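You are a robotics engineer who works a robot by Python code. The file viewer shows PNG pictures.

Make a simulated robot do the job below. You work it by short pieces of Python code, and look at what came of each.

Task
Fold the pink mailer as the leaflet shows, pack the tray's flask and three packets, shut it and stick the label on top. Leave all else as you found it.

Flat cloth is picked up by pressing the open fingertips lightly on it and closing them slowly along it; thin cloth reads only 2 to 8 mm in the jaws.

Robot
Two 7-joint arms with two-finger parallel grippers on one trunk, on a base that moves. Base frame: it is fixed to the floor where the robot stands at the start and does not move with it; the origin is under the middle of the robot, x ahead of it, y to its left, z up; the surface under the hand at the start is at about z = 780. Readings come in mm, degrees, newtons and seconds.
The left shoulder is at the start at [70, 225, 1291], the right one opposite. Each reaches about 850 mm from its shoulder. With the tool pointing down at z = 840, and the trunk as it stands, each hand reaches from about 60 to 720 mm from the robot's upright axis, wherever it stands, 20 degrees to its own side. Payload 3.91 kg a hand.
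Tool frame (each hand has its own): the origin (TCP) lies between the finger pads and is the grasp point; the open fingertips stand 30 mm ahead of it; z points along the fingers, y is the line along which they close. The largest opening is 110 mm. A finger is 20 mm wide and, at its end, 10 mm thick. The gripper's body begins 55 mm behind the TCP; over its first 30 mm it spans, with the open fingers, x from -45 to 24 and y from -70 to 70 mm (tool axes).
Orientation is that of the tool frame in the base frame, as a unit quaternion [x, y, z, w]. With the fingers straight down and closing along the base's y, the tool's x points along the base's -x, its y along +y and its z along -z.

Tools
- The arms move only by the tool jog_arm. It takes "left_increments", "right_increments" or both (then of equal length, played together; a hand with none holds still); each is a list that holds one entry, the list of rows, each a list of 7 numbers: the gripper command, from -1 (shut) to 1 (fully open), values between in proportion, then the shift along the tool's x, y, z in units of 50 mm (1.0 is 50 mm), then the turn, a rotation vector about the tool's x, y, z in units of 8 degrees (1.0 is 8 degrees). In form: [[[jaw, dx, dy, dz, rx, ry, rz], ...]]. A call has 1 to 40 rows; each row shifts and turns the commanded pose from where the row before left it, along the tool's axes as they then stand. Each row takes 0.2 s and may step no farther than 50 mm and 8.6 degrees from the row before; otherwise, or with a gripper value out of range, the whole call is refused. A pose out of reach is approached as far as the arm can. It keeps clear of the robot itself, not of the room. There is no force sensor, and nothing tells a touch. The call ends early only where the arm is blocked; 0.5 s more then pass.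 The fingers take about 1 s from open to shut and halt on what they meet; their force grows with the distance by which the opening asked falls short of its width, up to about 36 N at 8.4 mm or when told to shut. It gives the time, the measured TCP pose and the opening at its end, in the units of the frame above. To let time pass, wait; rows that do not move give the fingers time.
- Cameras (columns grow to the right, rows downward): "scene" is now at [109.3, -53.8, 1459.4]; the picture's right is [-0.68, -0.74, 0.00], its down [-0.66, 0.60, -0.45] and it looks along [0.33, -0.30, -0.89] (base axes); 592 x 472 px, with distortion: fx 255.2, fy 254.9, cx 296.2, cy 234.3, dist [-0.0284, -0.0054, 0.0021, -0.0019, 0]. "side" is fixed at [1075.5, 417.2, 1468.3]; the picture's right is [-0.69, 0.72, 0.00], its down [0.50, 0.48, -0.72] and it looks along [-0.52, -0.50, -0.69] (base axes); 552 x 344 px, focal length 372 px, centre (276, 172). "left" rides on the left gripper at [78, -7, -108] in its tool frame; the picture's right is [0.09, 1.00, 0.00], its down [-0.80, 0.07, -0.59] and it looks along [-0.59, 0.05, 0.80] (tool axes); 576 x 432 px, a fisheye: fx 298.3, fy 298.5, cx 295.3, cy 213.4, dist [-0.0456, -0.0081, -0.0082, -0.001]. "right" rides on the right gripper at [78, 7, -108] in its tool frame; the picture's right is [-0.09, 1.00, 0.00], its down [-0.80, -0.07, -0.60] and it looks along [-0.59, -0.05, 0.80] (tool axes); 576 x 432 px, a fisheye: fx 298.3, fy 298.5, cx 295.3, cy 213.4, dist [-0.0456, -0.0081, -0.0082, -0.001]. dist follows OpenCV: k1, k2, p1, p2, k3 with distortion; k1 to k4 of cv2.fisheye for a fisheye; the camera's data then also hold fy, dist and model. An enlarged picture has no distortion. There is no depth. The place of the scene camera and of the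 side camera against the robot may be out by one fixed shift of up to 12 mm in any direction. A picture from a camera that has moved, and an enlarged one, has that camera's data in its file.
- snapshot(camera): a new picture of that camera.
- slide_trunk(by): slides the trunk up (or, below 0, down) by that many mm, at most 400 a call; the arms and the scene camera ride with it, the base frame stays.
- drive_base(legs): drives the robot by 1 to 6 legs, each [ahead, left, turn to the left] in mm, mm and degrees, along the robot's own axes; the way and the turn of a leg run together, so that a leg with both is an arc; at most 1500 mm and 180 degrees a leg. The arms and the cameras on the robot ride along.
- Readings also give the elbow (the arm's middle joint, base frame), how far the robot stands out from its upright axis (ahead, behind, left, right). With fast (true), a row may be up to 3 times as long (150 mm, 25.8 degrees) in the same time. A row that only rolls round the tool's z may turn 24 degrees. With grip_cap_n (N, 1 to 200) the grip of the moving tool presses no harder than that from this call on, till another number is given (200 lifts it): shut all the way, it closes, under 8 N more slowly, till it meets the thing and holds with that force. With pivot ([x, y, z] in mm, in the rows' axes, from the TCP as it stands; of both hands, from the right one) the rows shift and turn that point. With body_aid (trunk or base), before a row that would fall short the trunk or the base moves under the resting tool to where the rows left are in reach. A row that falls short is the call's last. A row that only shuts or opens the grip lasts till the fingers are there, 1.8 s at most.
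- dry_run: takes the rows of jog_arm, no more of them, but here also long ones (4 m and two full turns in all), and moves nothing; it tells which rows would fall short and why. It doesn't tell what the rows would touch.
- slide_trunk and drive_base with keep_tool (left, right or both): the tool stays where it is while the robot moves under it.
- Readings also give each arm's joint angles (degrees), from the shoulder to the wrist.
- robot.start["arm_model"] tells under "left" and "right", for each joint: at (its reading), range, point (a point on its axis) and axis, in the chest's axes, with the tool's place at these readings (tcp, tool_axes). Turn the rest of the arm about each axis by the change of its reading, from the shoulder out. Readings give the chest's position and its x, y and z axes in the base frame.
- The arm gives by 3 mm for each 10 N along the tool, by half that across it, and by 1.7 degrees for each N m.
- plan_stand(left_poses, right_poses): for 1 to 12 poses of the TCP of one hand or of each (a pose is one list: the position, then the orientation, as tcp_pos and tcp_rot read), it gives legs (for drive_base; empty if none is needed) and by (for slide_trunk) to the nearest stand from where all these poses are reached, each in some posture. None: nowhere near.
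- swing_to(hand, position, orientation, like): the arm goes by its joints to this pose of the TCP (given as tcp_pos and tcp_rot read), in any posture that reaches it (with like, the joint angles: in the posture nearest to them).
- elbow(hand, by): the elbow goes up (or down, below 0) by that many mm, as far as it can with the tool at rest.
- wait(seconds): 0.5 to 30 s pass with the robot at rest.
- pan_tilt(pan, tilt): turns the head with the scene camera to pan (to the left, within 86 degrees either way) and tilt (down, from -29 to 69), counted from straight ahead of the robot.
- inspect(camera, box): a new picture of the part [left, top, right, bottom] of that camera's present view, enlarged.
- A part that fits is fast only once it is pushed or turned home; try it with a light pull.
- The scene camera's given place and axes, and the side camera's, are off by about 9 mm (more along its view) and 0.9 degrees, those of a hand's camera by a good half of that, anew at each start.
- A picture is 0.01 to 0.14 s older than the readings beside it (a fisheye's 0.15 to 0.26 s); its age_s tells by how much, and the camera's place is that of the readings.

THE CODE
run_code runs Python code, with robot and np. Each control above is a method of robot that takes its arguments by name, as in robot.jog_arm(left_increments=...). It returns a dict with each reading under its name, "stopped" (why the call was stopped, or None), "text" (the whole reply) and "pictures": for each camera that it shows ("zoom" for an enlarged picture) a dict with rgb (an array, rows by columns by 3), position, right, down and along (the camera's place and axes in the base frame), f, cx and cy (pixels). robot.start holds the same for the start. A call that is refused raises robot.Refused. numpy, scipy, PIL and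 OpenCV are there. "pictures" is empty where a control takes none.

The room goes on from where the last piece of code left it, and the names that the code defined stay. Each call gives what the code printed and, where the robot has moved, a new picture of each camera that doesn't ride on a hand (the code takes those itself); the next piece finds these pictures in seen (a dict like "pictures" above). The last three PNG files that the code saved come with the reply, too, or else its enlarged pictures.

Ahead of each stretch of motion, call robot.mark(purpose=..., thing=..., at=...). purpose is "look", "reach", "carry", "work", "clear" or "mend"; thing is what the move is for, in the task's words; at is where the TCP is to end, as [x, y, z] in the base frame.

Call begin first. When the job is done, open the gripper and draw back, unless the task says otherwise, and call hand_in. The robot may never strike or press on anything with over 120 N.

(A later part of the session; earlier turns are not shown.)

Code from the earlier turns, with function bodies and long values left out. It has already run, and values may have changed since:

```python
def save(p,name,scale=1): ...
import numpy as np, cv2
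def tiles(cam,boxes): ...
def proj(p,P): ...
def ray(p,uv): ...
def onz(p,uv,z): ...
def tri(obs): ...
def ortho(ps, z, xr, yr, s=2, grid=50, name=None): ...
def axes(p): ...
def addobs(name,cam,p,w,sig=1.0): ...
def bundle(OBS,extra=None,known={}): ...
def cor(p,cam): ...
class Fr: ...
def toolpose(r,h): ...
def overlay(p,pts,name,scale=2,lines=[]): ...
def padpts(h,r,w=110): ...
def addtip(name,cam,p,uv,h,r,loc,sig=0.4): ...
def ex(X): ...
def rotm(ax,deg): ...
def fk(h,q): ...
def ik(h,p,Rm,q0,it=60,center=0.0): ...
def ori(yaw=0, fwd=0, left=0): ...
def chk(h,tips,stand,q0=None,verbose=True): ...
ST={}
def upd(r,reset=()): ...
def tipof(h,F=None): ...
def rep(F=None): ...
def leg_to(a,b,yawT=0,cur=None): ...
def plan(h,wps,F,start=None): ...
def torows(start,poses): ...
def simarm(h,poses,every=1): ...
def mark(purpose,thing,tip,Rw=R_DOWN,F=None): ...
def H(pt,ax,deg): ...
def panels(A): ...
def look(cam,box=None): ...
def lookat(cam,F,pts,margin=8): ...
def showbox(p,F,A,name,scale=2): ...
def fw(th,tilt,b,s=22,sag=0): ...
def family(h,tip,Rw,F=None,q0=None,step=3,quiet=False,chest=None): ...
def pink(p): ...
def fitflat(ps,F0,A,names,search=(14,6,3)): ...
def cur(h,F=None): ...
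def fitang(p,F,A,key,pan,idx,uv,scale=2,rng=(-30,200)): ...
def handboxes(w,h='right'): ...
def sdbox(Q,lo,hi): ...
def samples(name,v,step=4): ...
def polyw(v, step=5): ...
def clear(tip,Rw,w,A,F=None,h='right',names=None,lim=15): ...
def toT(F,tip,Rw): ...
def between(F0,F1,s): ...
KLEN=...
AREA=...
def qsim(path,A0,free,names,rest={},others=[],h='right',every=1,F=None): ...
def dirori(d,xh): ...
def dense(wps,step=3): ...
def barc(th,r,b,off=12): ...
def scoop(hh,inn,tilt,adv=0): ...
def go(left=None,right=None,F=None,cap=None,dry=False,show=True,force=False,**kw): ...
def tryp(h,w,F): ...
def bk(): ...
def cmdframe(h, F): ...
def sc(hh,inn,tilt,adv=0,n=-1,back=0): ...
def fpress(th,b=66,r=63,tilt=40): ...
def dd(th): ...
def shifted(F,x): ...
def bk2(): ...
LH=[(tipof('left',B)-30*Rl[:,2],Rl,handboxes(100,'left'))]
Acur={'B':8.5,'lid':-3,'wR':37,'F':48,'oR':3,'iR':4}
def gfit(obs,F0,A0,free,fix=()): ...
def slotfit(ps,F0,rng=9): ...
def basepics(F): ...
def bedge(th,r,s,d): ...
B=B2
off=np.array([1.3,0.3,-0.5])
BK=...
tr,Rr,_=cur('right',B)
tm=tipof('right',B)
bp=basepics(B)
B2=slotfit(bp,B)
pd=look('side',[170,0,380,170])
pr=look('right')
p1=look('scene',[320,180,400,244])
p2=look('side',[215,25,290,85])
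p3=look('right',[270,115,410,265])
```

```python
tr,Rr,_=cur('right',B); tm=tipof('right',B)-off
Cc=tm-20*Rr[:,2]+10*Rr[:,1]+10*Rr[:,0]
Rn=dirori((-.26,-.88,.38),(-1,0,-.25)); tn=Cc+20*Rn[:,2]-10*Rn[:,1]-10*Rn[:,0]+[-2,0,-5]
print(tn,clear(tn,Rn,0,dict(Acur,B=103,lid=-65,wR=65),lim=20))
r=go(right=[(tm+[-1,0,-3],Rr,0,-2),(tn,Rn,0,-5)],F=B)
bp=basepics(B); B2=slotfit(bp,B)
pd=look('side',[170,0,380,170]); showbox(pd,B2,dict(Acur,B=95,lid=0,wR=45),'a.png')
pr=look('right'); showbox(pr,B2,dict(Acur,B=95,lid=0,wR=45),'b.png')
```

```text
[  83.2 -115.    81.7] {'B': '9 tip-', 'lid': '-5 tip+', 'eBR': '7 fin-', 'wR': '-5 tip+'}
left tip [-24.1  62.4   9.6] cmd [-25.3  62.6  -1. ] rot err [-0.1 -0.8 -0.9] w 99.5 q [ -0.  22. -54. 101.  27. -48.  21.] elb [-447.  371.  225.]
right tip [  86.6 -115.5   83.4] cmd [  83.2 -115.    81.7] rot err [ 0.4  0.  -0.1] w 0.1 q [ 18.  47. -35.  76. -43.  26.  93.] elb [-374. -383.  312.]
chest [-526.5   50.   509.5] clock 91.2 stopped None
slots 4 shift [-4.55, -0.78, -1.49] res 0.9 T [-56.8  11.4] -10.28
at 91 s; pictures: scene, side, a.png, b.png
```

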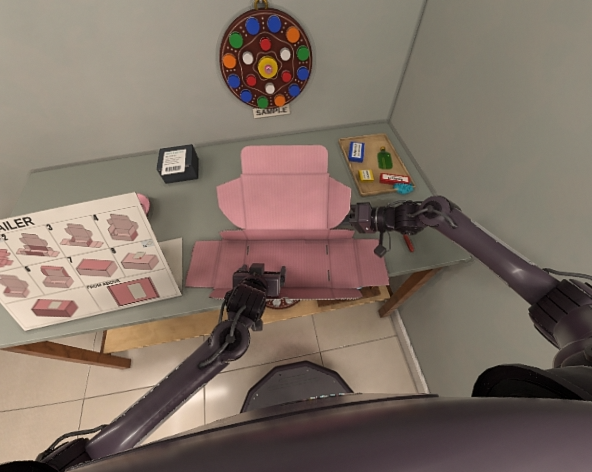

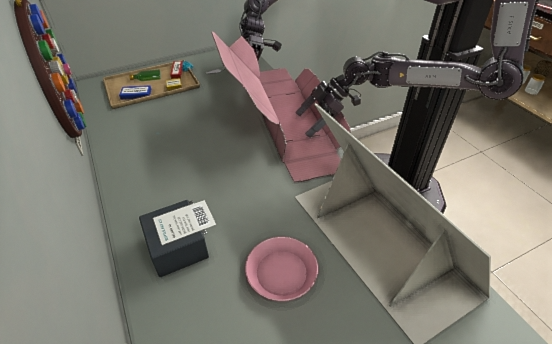

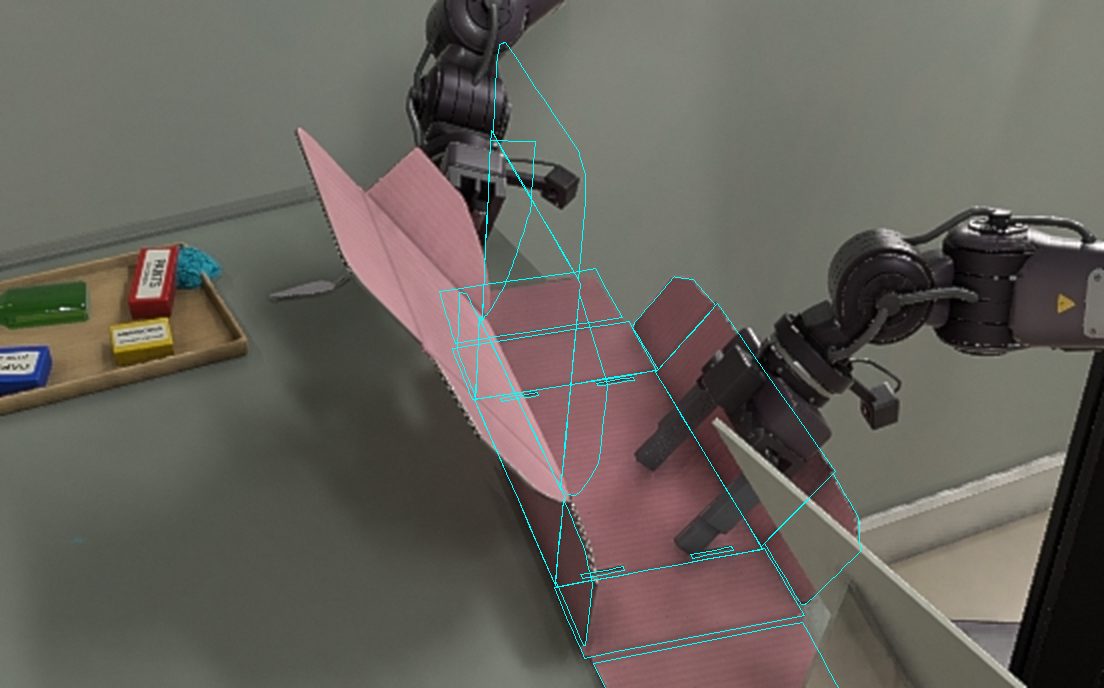

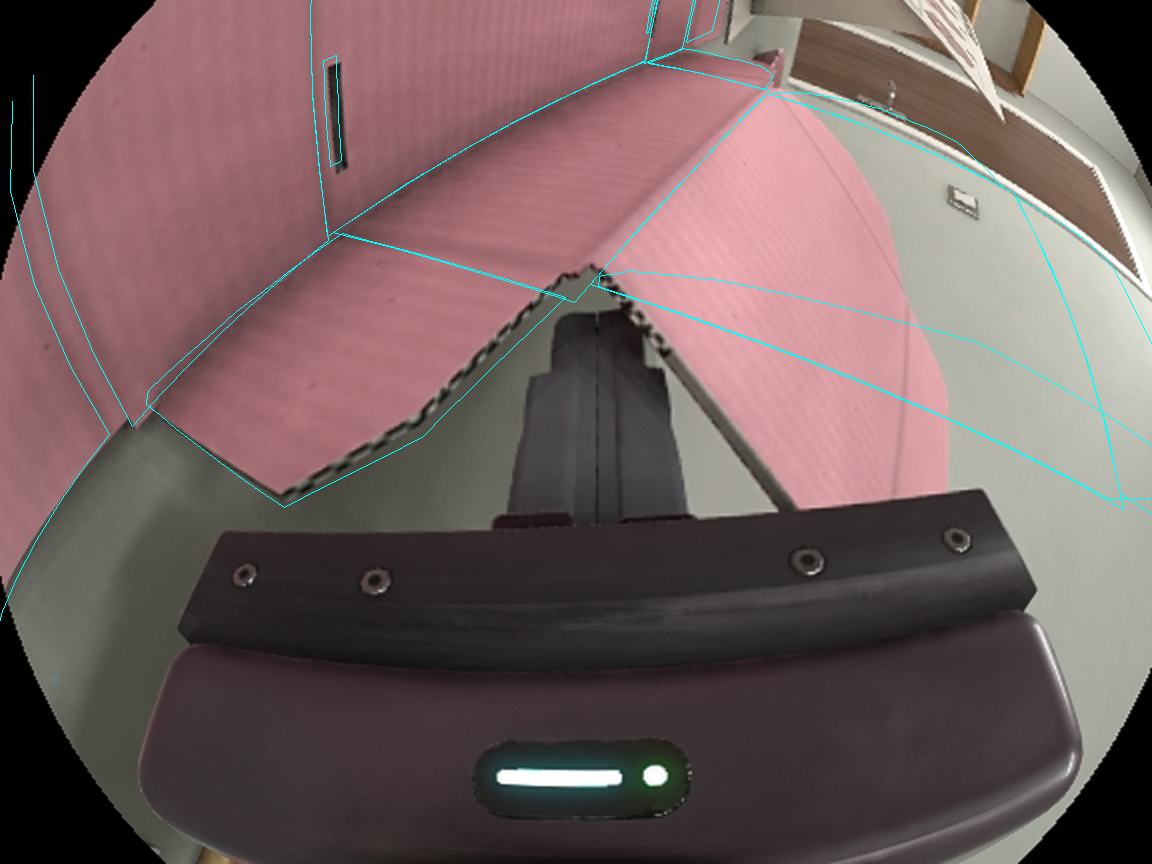

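```python
B=B2
p1=look('scene',[320,175,400,239]); save(p1,'a.png',2)
p2=look('side',[205,20,290,85]); save(p2,'b.png',2)
obs=[(pd,'wR',4,(231.5,97)),(pd,'wR',5,(209,74.5)),(pd,'lid',1,(183,95)),(pr,'eBR',3,(141,247)),(pr,'B',1,(290,137.5)),(pd,'eBL',3,(298,290))]
x,e=gfit(obs,B,dict(Acur,B=97,lid=-40,wR=40),['B','lid','wR','eBR','eBL'],fix=range(6)); print(x,e)
Acur.update(zip(['B','lid','wR','eBR','eBL'],x[6:])); showbox(pr,B,Acur,'c.png'); rep(B)
print(clear(tipof('right',B),B.R.T@toolpose(ST,'right')[1],0,Acur,lim=20))
P=panels(Acur); pp,Rm=toolpose(ST,'right'); print(((B.w(P['wR'])-pp)@Rm).round(0))
```

```text
[ -0.   -0.    0.   -0.   -0.    0.  101.5 -47.8  37.3  -1.6  -3.6] [3.9 0.5 2.3 0.9 1.8 2.6]
left tip [-21.2  62.7   9.6] cmd [-22.4  62.8  -1. ] rot err [-0.  -0.8 -0.9] w 99.5 q [ -0.  22. -54. 101.  27. -48.  21.] elb [-447.  371.  225.]
right tip [  94.1 -112.3   83.4] cmd [  90.7 -111.9   81.7] rot err [ 0.4  0.  -0.1] w 0.1 q [ 18.  47. -35.  76. -43.  26.  93.] elb [-374. -383.  312.]
chest [-526.5   50.   509.5] clock 91.2 stopped None
{'B': '18 tip-', 'lid': '3 tip+', 'eBR': '10 rail', 'wR': '-3 rail'}
[[ 29.   1.  22.]
 [ 29.   5.   7.]
 [ 25.  13. -11.]
 [ 15.  23. -27.]
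 [ -7.  45. -54.]
 [-52.  77. -63.]
 [-88.  84.  -1.]]
at 91 s; pictures: a.png, b.png, c.png
```

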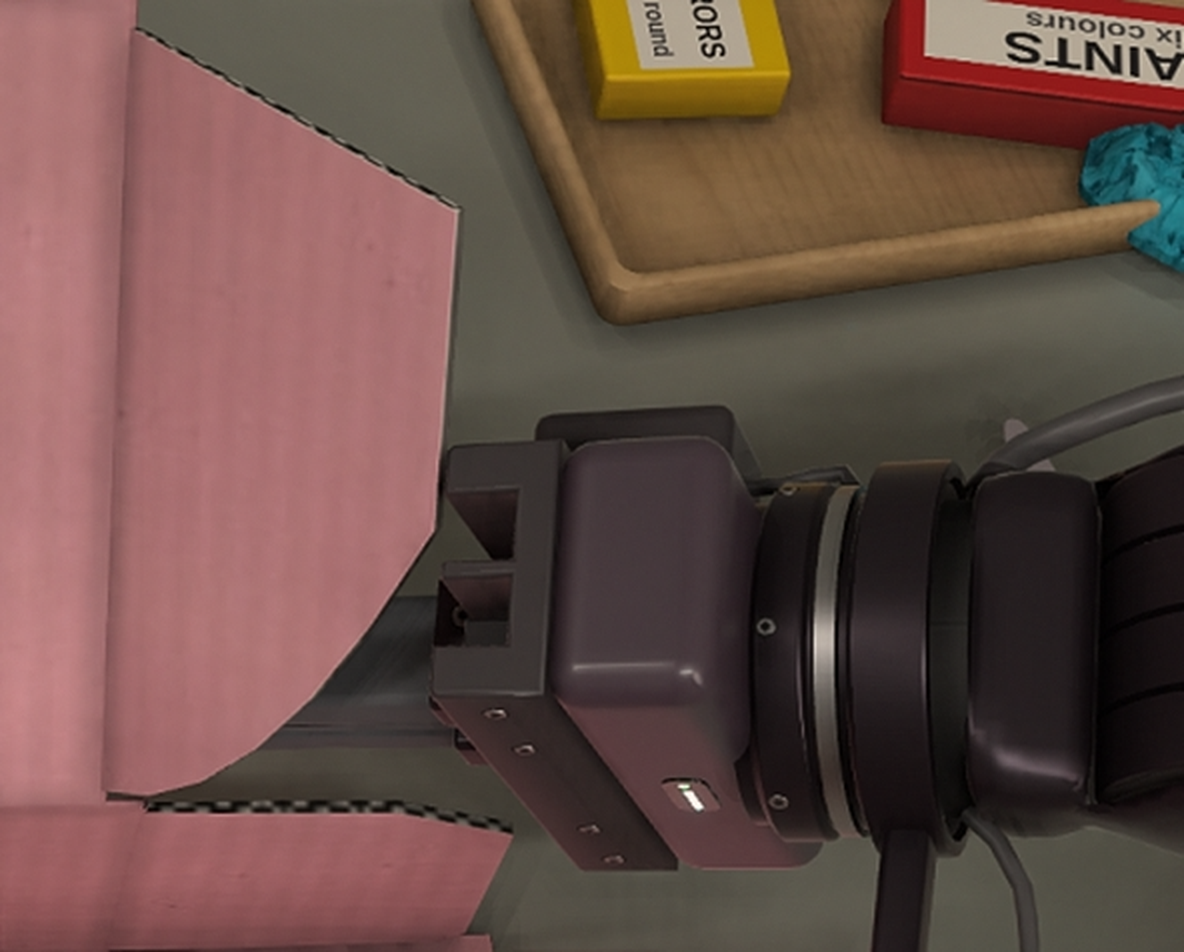

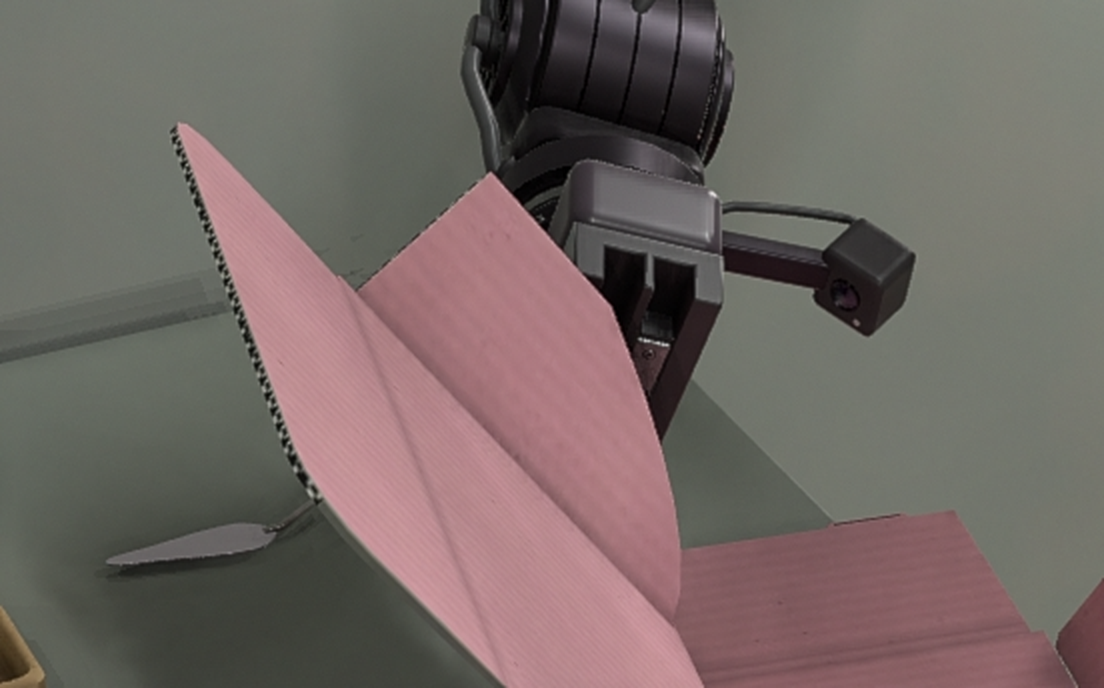

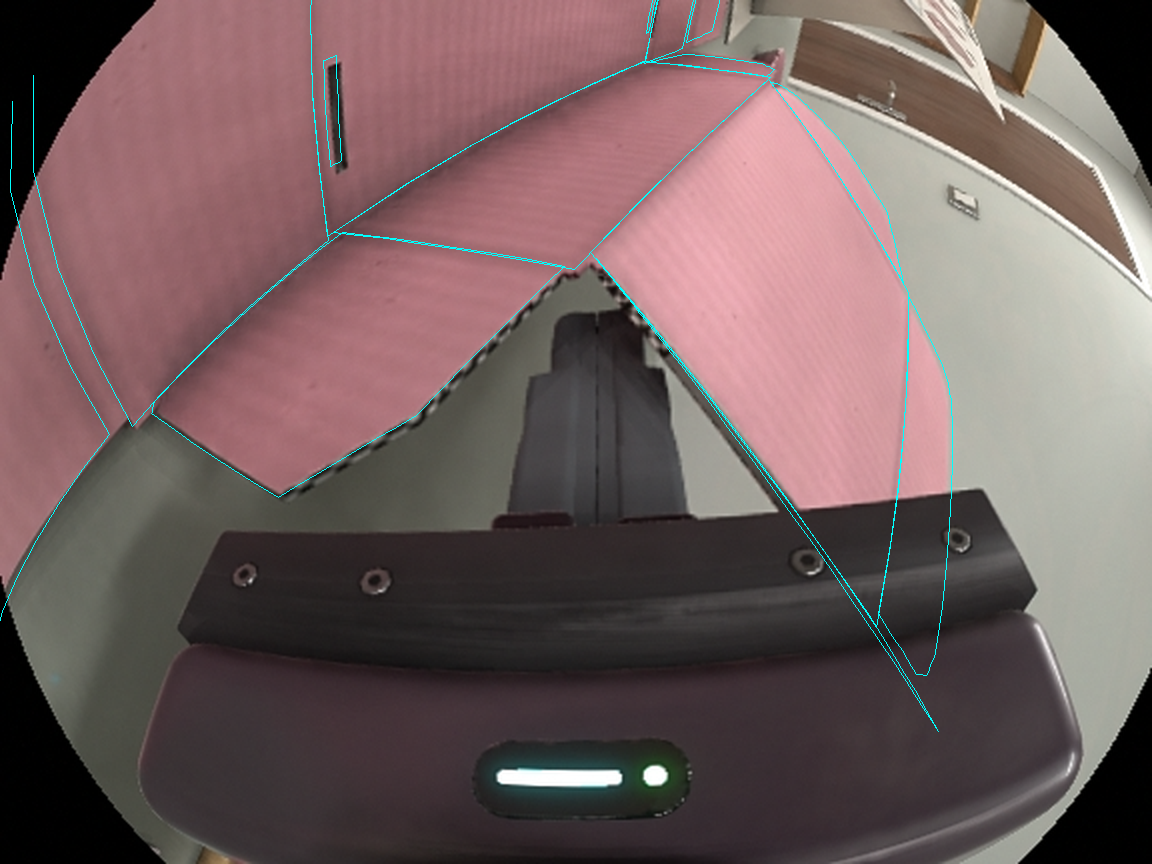

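```python
tm=tipof('right',B); Rr=B.R.T@toolpose(ST,'right')[1]
def do(d): return dirori(d,(-1,0,0))
BK=[(tm,Rr,0),(tm+[-1,-1,-2],do((-.12,-.975,.19)),0),
    (barc(101,68,-113),do((.10,-.975,.19)),0),
    (barc(112,65,-113),do((.15,-.97,.19)),0),
    (barc(125,65,-111),do((.13,-.955,.26)),0),
    (barc(138,65,-106),do((.06,-.92,.39)),0),
    (barc(150,65,-104),do((0,-.88,.47)),0),
    (barc(162,65,-103),do((-.03,-.86,.5)),0)]
D=dense(BK); KLEN['wR']=100
for k in AREA: AREA[k]*=1.3
o=qsim(D,dict(Acur,eBR=0,eBL=0,wR=40),['B','lid','wR','eBR','tuck'],['B','lid','wR','eBR','tuck','wL'],rest={'B':60,'wR':40,'lid':-30},others=LH,every=4)
for i in range(0,len(D),4): print(i,clear(*D[i],dict(o[i],oR=3,iR=4),names=['eBR','wR','oR','iR','F','eFR'],lim=14))
go(right=[(b[0],b[1],0,8) for b in BK[1:]],F=B,dry=True);
```

```text
0 [  94. -112.   83.] {'B': 97, 'lid': -41, 'wR': 42, 'eBR': 0, 'tuck': 0} ['lid:tip+ 2.0N', 'wR:rail 0.1N', 'wR:tip+ 1.5N']
4 [  94. -113.   82.] {'B': 93, 'lid': -25, 'wR': 40, 'eBR': 0, 'tuck': 0} ['lid:tip+ 3.1N', 'wR:tip+ 2.6N']
8 [  93. -113.   81.] {'B': 92, 'lid': -26, 'wR': 40, 'eBR': 0, 'tuck': 0} ['lid:tip+ 2.0N', 'wR:tip+ 1.8N']
12 [  84. -113.   75.] {'B': 96, 'lid': -28, 'wR': 40, 'eBR': 0, 'tuck': 0} ['lid:tip+ 2.2N', 'wR:tip+ 1.4N']
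16 [  75. -113.   69.] {'B': 103, 'lid': -32, 'wR': 40, 'eBR': 0, 'tuck': 0} ['B:tip- 2.5N', 'eBR:tip- 3.2N']
20 [  66. -113.   66.] {'B': 112, 'lid': -31, 'wR': 40, 'eBR': 0, 'tuck': 0} ['B:tip- 7.0N', 'eBR:tip- 4.4N']
24 [  56. -112.   63.] {'B': 121, 'lid': -30, 'wR': 40, 'eBR': 1, 'tuck': 0} ['B:tip- 4.4N', 'eBR:tip- 4.8N']
28 [  47. -109.   59.] {'B': 131, 'lid': -29, 'wR': 40, 'eBR': 0, 'tuck': 0} ['B:tip- 8.4N']
32 [  39. -106.   53.] {'B': 138, 'lid': -28, 'wR': 40, 'eBR': 0, 'tuck': 0} ['B:tip- 8.4N']
36 [  31. -104.   46.] {'B': 147, 'lid': -27, 'wR': 40, 'eBR': 0, 'tuck': 0} ['B:tip- 14.5N']
40 [  24. -103.   37.] {'B': 157, 'lid': -31, 'wR': 40, 'eBR': 1, 'tuck': 0} ['B:tip- 7.6N', 'lid:bump 0.4N']
42 [  21. -103.   32.] {'B': 161, 'lid': -37, 'wR': 40, 'eBR': 1, 'tuck': 0} ['B:tip- 8.7N', 'lid:bump 0.8N']
0 {'eBR': '9 rail', 'wR': '-0 tip+'}
4 {'eBR': '3 fin-', 'wR': '-0 tip+'}
8 {'eBR': '0 fin-', 'wR': '-0 tip+'}
12 {'eBR': '1 fin-', 'wR': '-0 tip+'}
16 {'eBR': '-0 tip-', 'wR': '1 tip+'}
20 {'eBR': '-1 tip-', 'wR': '4 tip+', 'iR': '14 body'}
24 {'eBR': '-1 tip-', 'wR': '6 tip+'}
28 {'eBR': '1 tip-', 'wR': '9 tip+'}
32 {'eBR': '2 tip-', 'wR': '7 tip-'}
36 {'eBR': '3 tip-', 'wR': '6 tip-'}
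40 {'eBR': '5 tip-', 'wR': '6 tip-'}
16 rows; every row is in reach
right max ik err 0.0 end q [ 19.  46. -40.  76. -53.  23. 100.] elb [-373. -379.  310.]
at 91 s; pictures: scene, side
```

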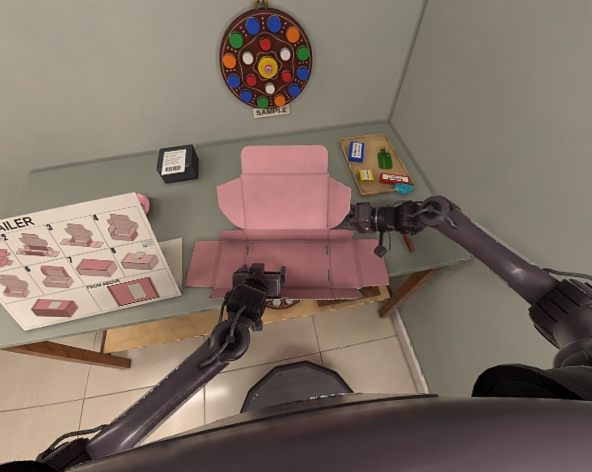

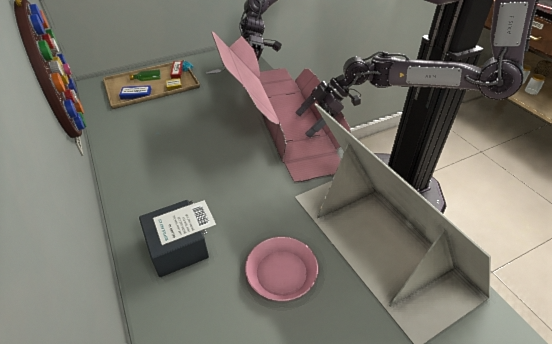

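```python
off=np.array([2.0,0,0.5])
mark('work','back wall of the mailer',BK[-1][0],BK[-1][1],B)
r=go(right=[(BK[1][0]-off,BK[1][1],0,-4),(barc(102,69,-111)-off,BK[2][1],0,6)],F=B)
bp=basepics(B); B2=slotfit(bp,B)
pd=look('side',[170,0,380,170]); showbox(pd,B2,dict(Acur,B=102,lid=-32,wR=40),'a.png')
pr=look('right'); showbox(pr,B2,dict(Acur,B=102,lid=-32,wR=40),'b.png')
p1=look('scene',[310,175,410,255]); save(p1,'c.png',1.5)
```

```text
left tip [-21.1  62.7   9.6] cmd [-22.4  62.8  -1. ] rot err [-0.  -0.8 -0.9] w 99.5 q [ -0.  22. -54. 101.  27. -48.  21.] elb [-447.  371.  225.]
right tip [  76.9 -109.7   72.1] cmd [  74.4 -111.    70.5] rot err [ 0.3 -0.  -0.2] w 0.1 q [ 49.  34. -76.  35. -60.  69.  88.] elb [-257. -323.  342.]
chest [-525.9   51.7  510.1] clock 93.1 stopped None
slots 4 shift [0.03, -0.29, -0.03] res 0.8 T [-56.8  11.1] -10.31
at 93 s; pictures: scene, side, a.png, b.png, c.png
```

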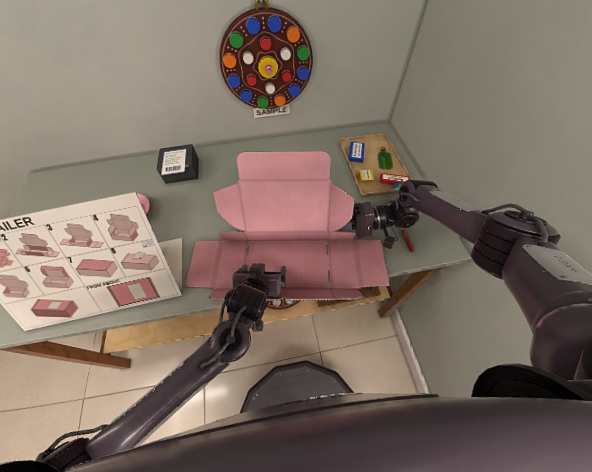

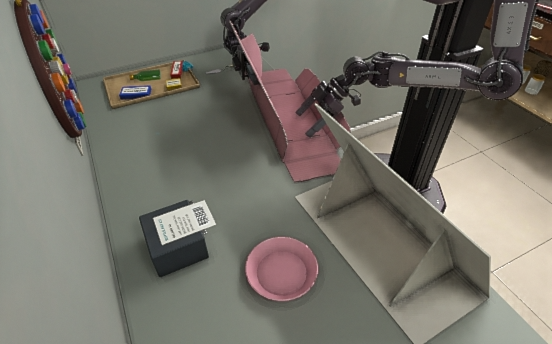

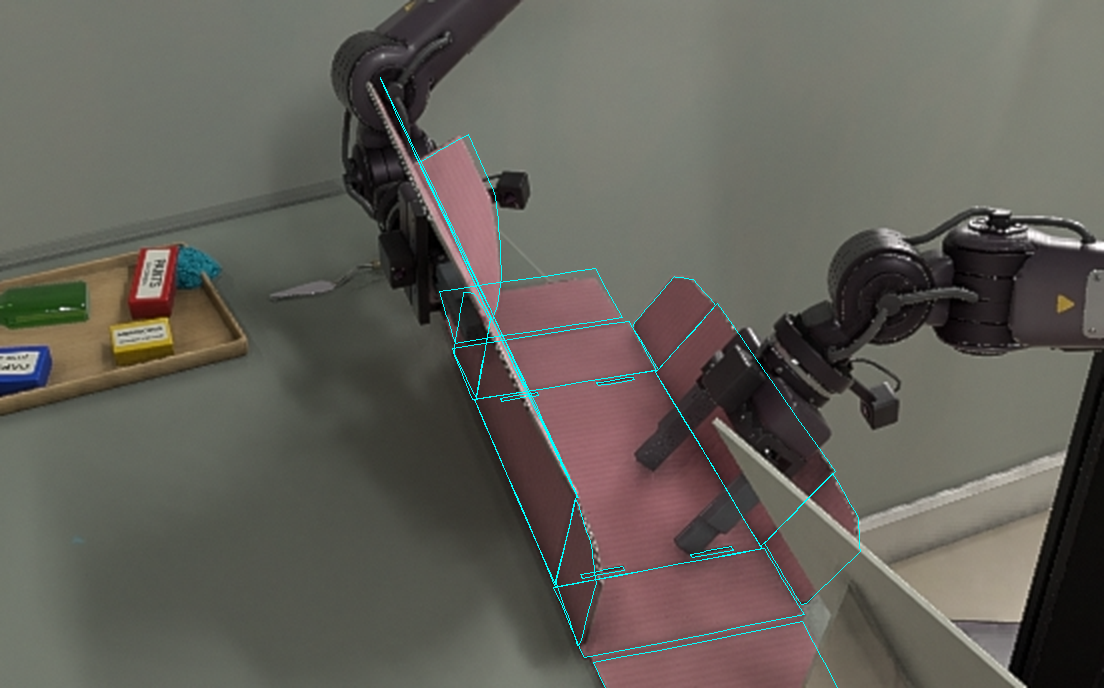

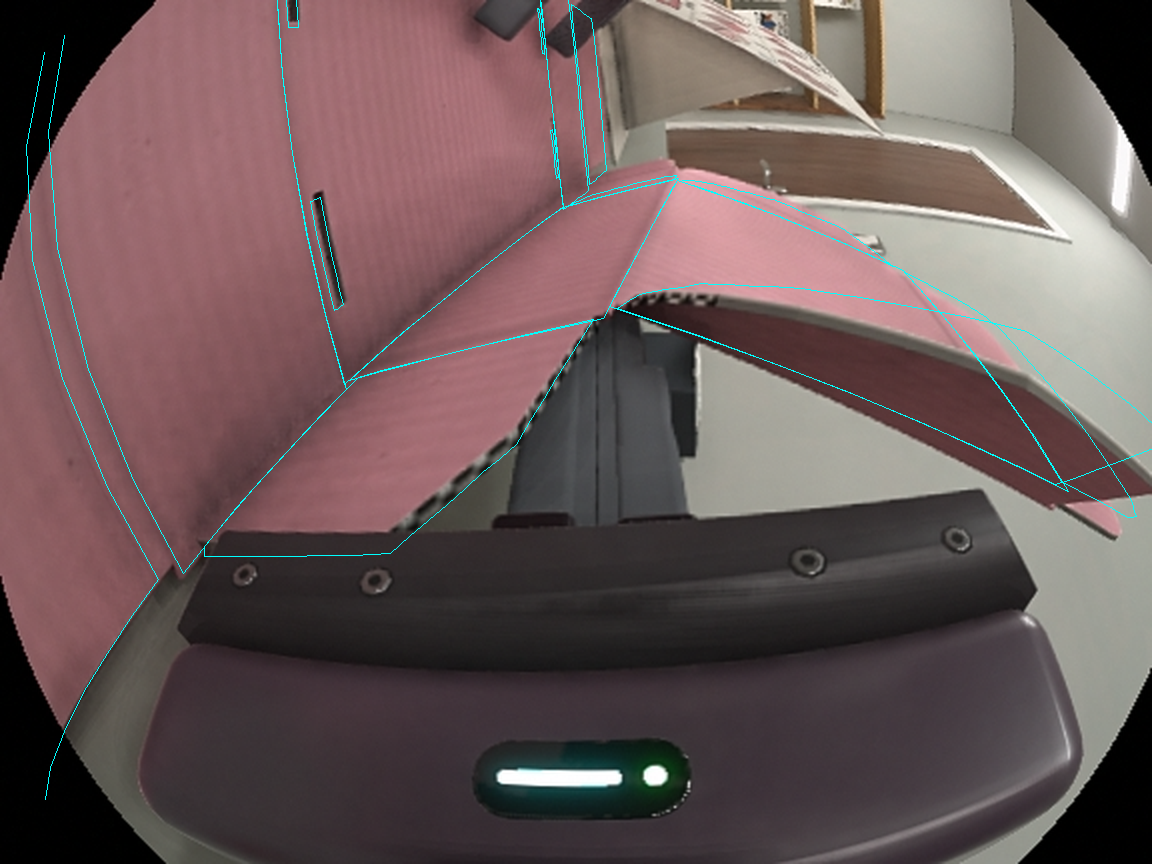

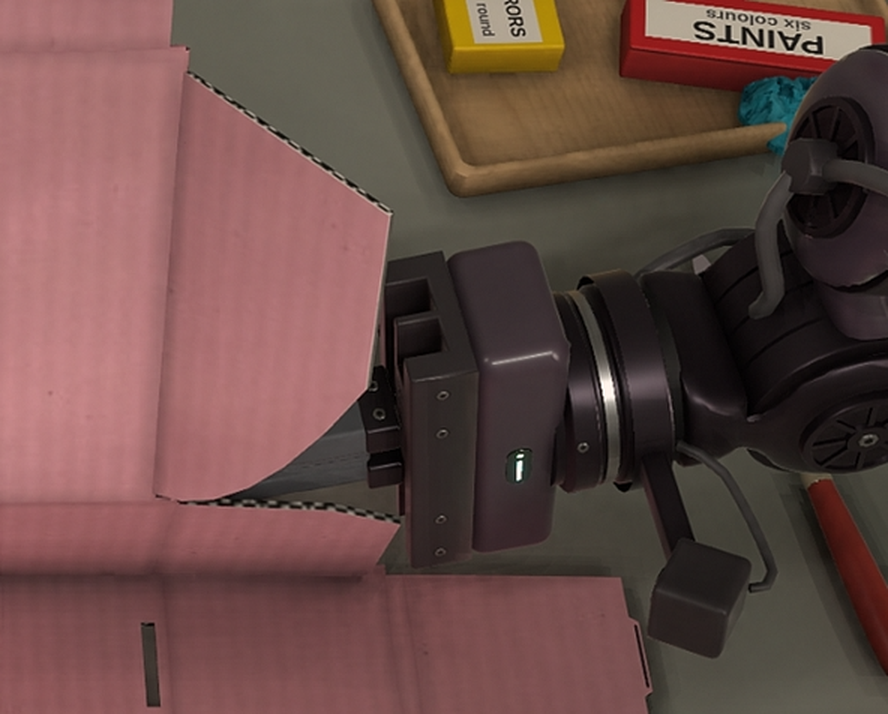

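```python
B=B2
wr=[(barc(112,66,-110)-off,BK[3][1],0,7),(barc(125,65,-108)-off,BK[4][1],0,8),(barc(138,65,-105)-off,BK[5][1],0,8)]
r=go(right=wr,F=B)
Acur.update(B=138,lid=-28,wR=36,eBR=0,eBL=0)
pd=look('side',[190,0,380,170]); showbox(pd,B,Acur,'a.png')
pr=look('right'); showbox(pr,B,Acur,'b.png')
```

```text
left tip [-21.3  62.9   9.7] cmd [-22.5  63.1  -1. ] rot err [-0.1 -0.9 -0.9] w 99.6 q [ -0.  22. -54. 101.  27. -48.  21.] elb [-448.  374.  225.]
right tip [  40.9 -105.1   53.4] cmd [  36.7 -105.    52.9] rot err [ 0.3 -0.4 -0.2] w 0.1 q [ 31.  44. -50.  63. -59.  38.  96.] elb [-326. -368.  322.]
chest [-525.7   50.9  511. ] clock 94.7 stopped None
at 95 s; pictures: scene, side, a.png, b.png
```

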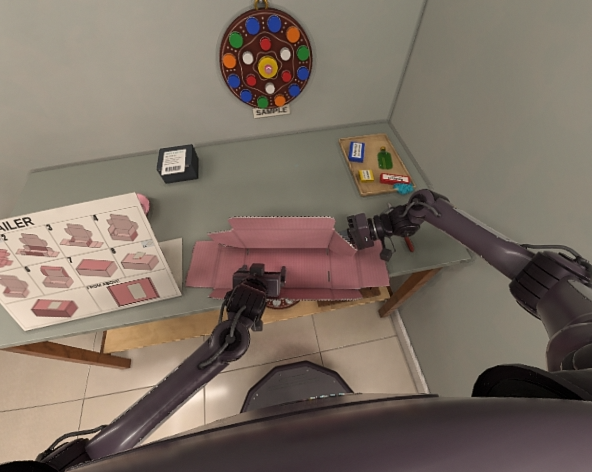

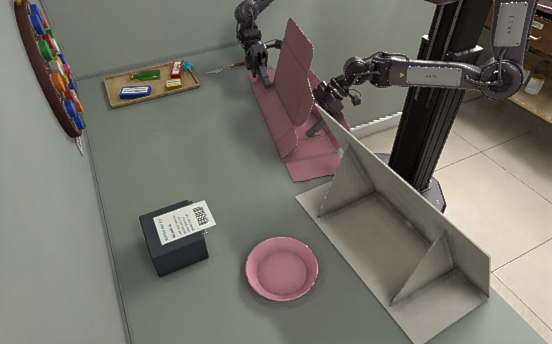

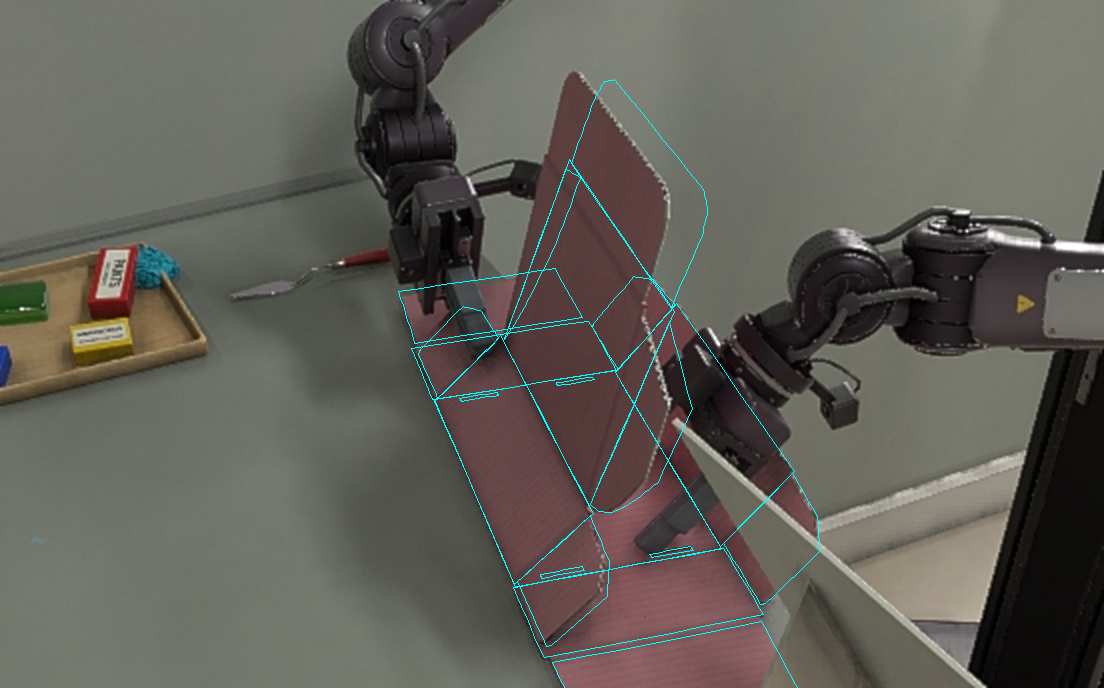

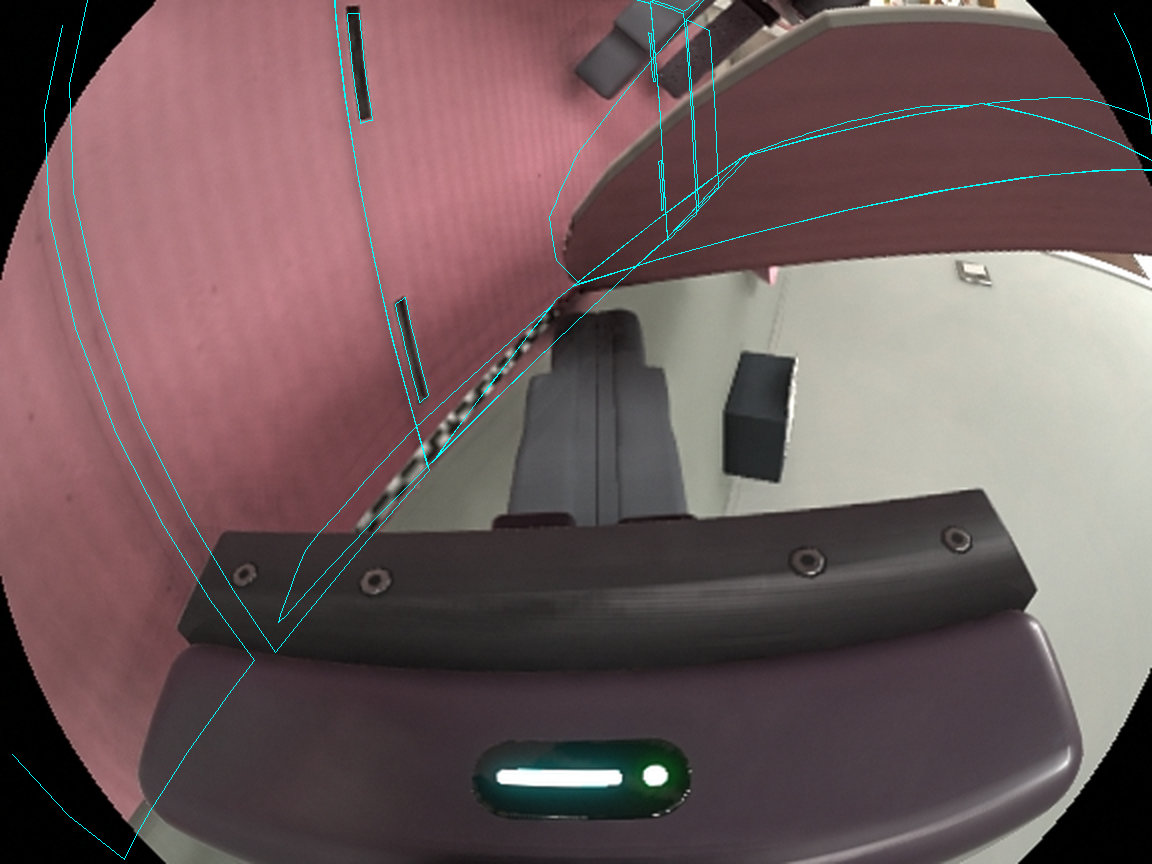

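```python
RE=do((-.03,-.85,.53))
wr=[(barc(150,65,-103)-off,BK[6][1],0,8),(barc(160,65,-102)-off,RE,0,7),(barc(169,65,-102)-off,RE,0,6)]
print(clear(barc(169,65,-102),RE,0,dict(Acur,B=169,lid=-48),lim=15))
r=go(right=wr,F=B)
Acur.update(B=168,lid=-46)
pd=look('side',[210,20,380,170]); showbox(pd,B,Acur,'a.png')
pr=look('right'); showbox(pr,B,Acur,'b.png')
```

```text
{'base': '14 tip-', 'B': '2 tip-', 'lid': '3 tip-', 'eBR': '8 tip-', 'wR': '5 tip-', 'oR': '11 rail', 'iR': '11 rail'}
left tip [-21.5  63.    9.7] cmd [-22.5  63.1  -1. ] rot err [-0.1 -1.  -0.9] w 99.7 q [ -0.  22. -54. 101.  26. -48.  21.] elb [-448.  373.  226.]
right tip [  28.9 -103.6   40.3] cmd [  15.5 -102.    24.7] rot err [ 0.9 -1.6 -1.1] w 0.1 q [ 21.  48. -42.  78. -49.  22. 103.] elb [-367. -388.  319.]
chest [-527.7   50.   509.8] clock 96.3 stopped None
at 97 s; pictures: scene, side, a.png, b.png
```

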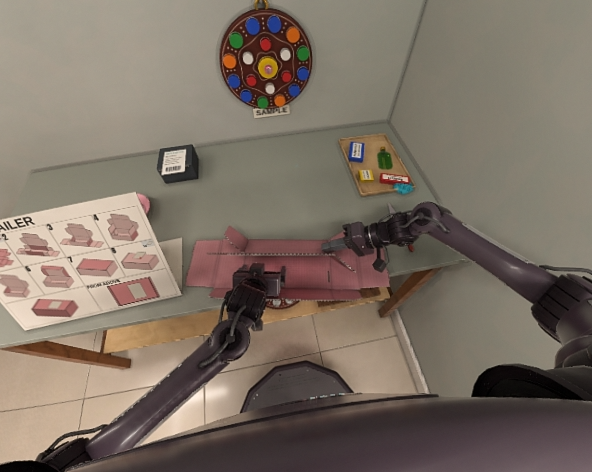

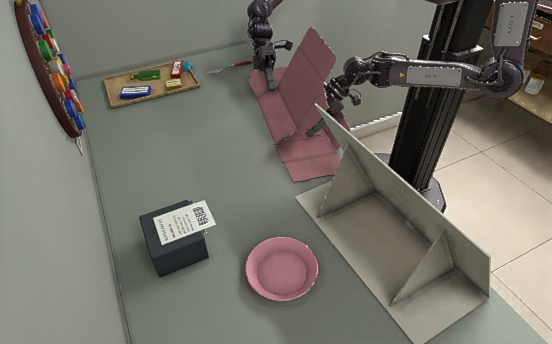

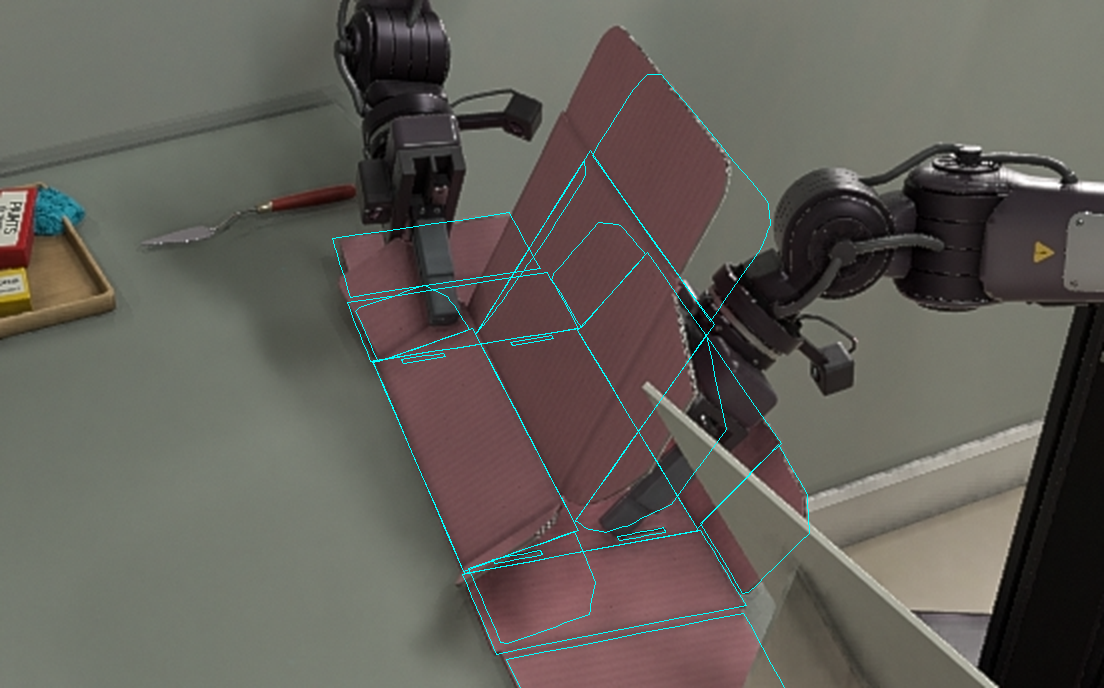

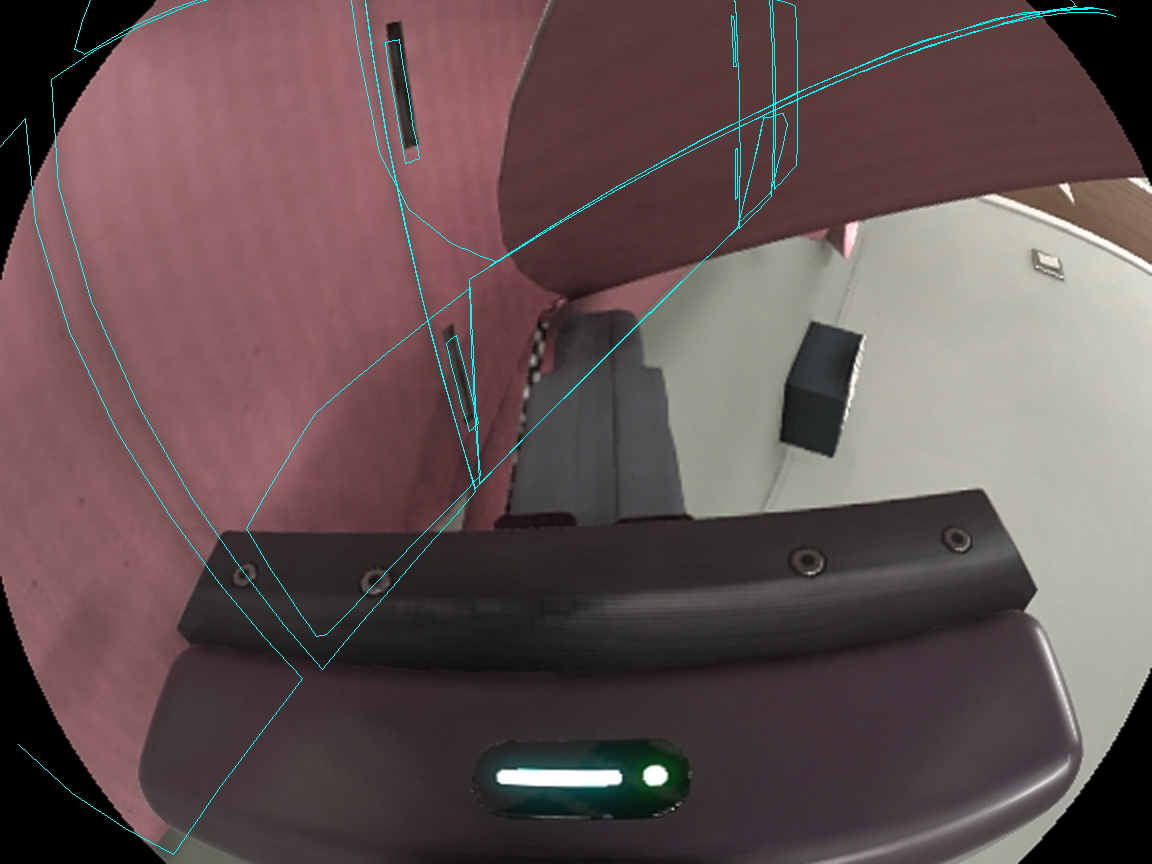

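```python
mark('clear','back wall of the mailer',barc(138,65,-104),BK[5][1],B)
r=go(right=[(barc(150,65,-103)-off,BK[6][1],0,-2),(barc(138,65,-104)-off,BK[5][1],0,-2)],F=B)
bp=basepics(B); 
Acur.update(B=138,lid=-34)
pd=look('side',[210,20,380,190]); showbox(pd,B,Acur,'a.png')
ps=look('scene',[180,195,400,320]); showbox(ps,B,Acur,'b.png')
pr=look('right'); showbox(pr,B,Acur,'c.png')
```

```text
left tip [-21.   63.    9.8] cmd [-22.5  63.1  -1. ] rot err [-0.  -1.  -0.4] w 99.7 q [  0.  21. -54. 100.  27. -48.  21.] elb [-447.  373.  225.]
right tip [  37.4 -102.1   55.8] cmd [  36.7 -104.    52.9] rot err [ 0.4  0.5 -0.3] w 0.1 q [ 31.  44. -49.  63. -60.  37.  96.] elb [-329. -367.  319.]
chest [-527.9   51.1  510.1] clock 98.7 stopped None
at 99 s; pictures: scene, side, a.png, b.png, c.png
```

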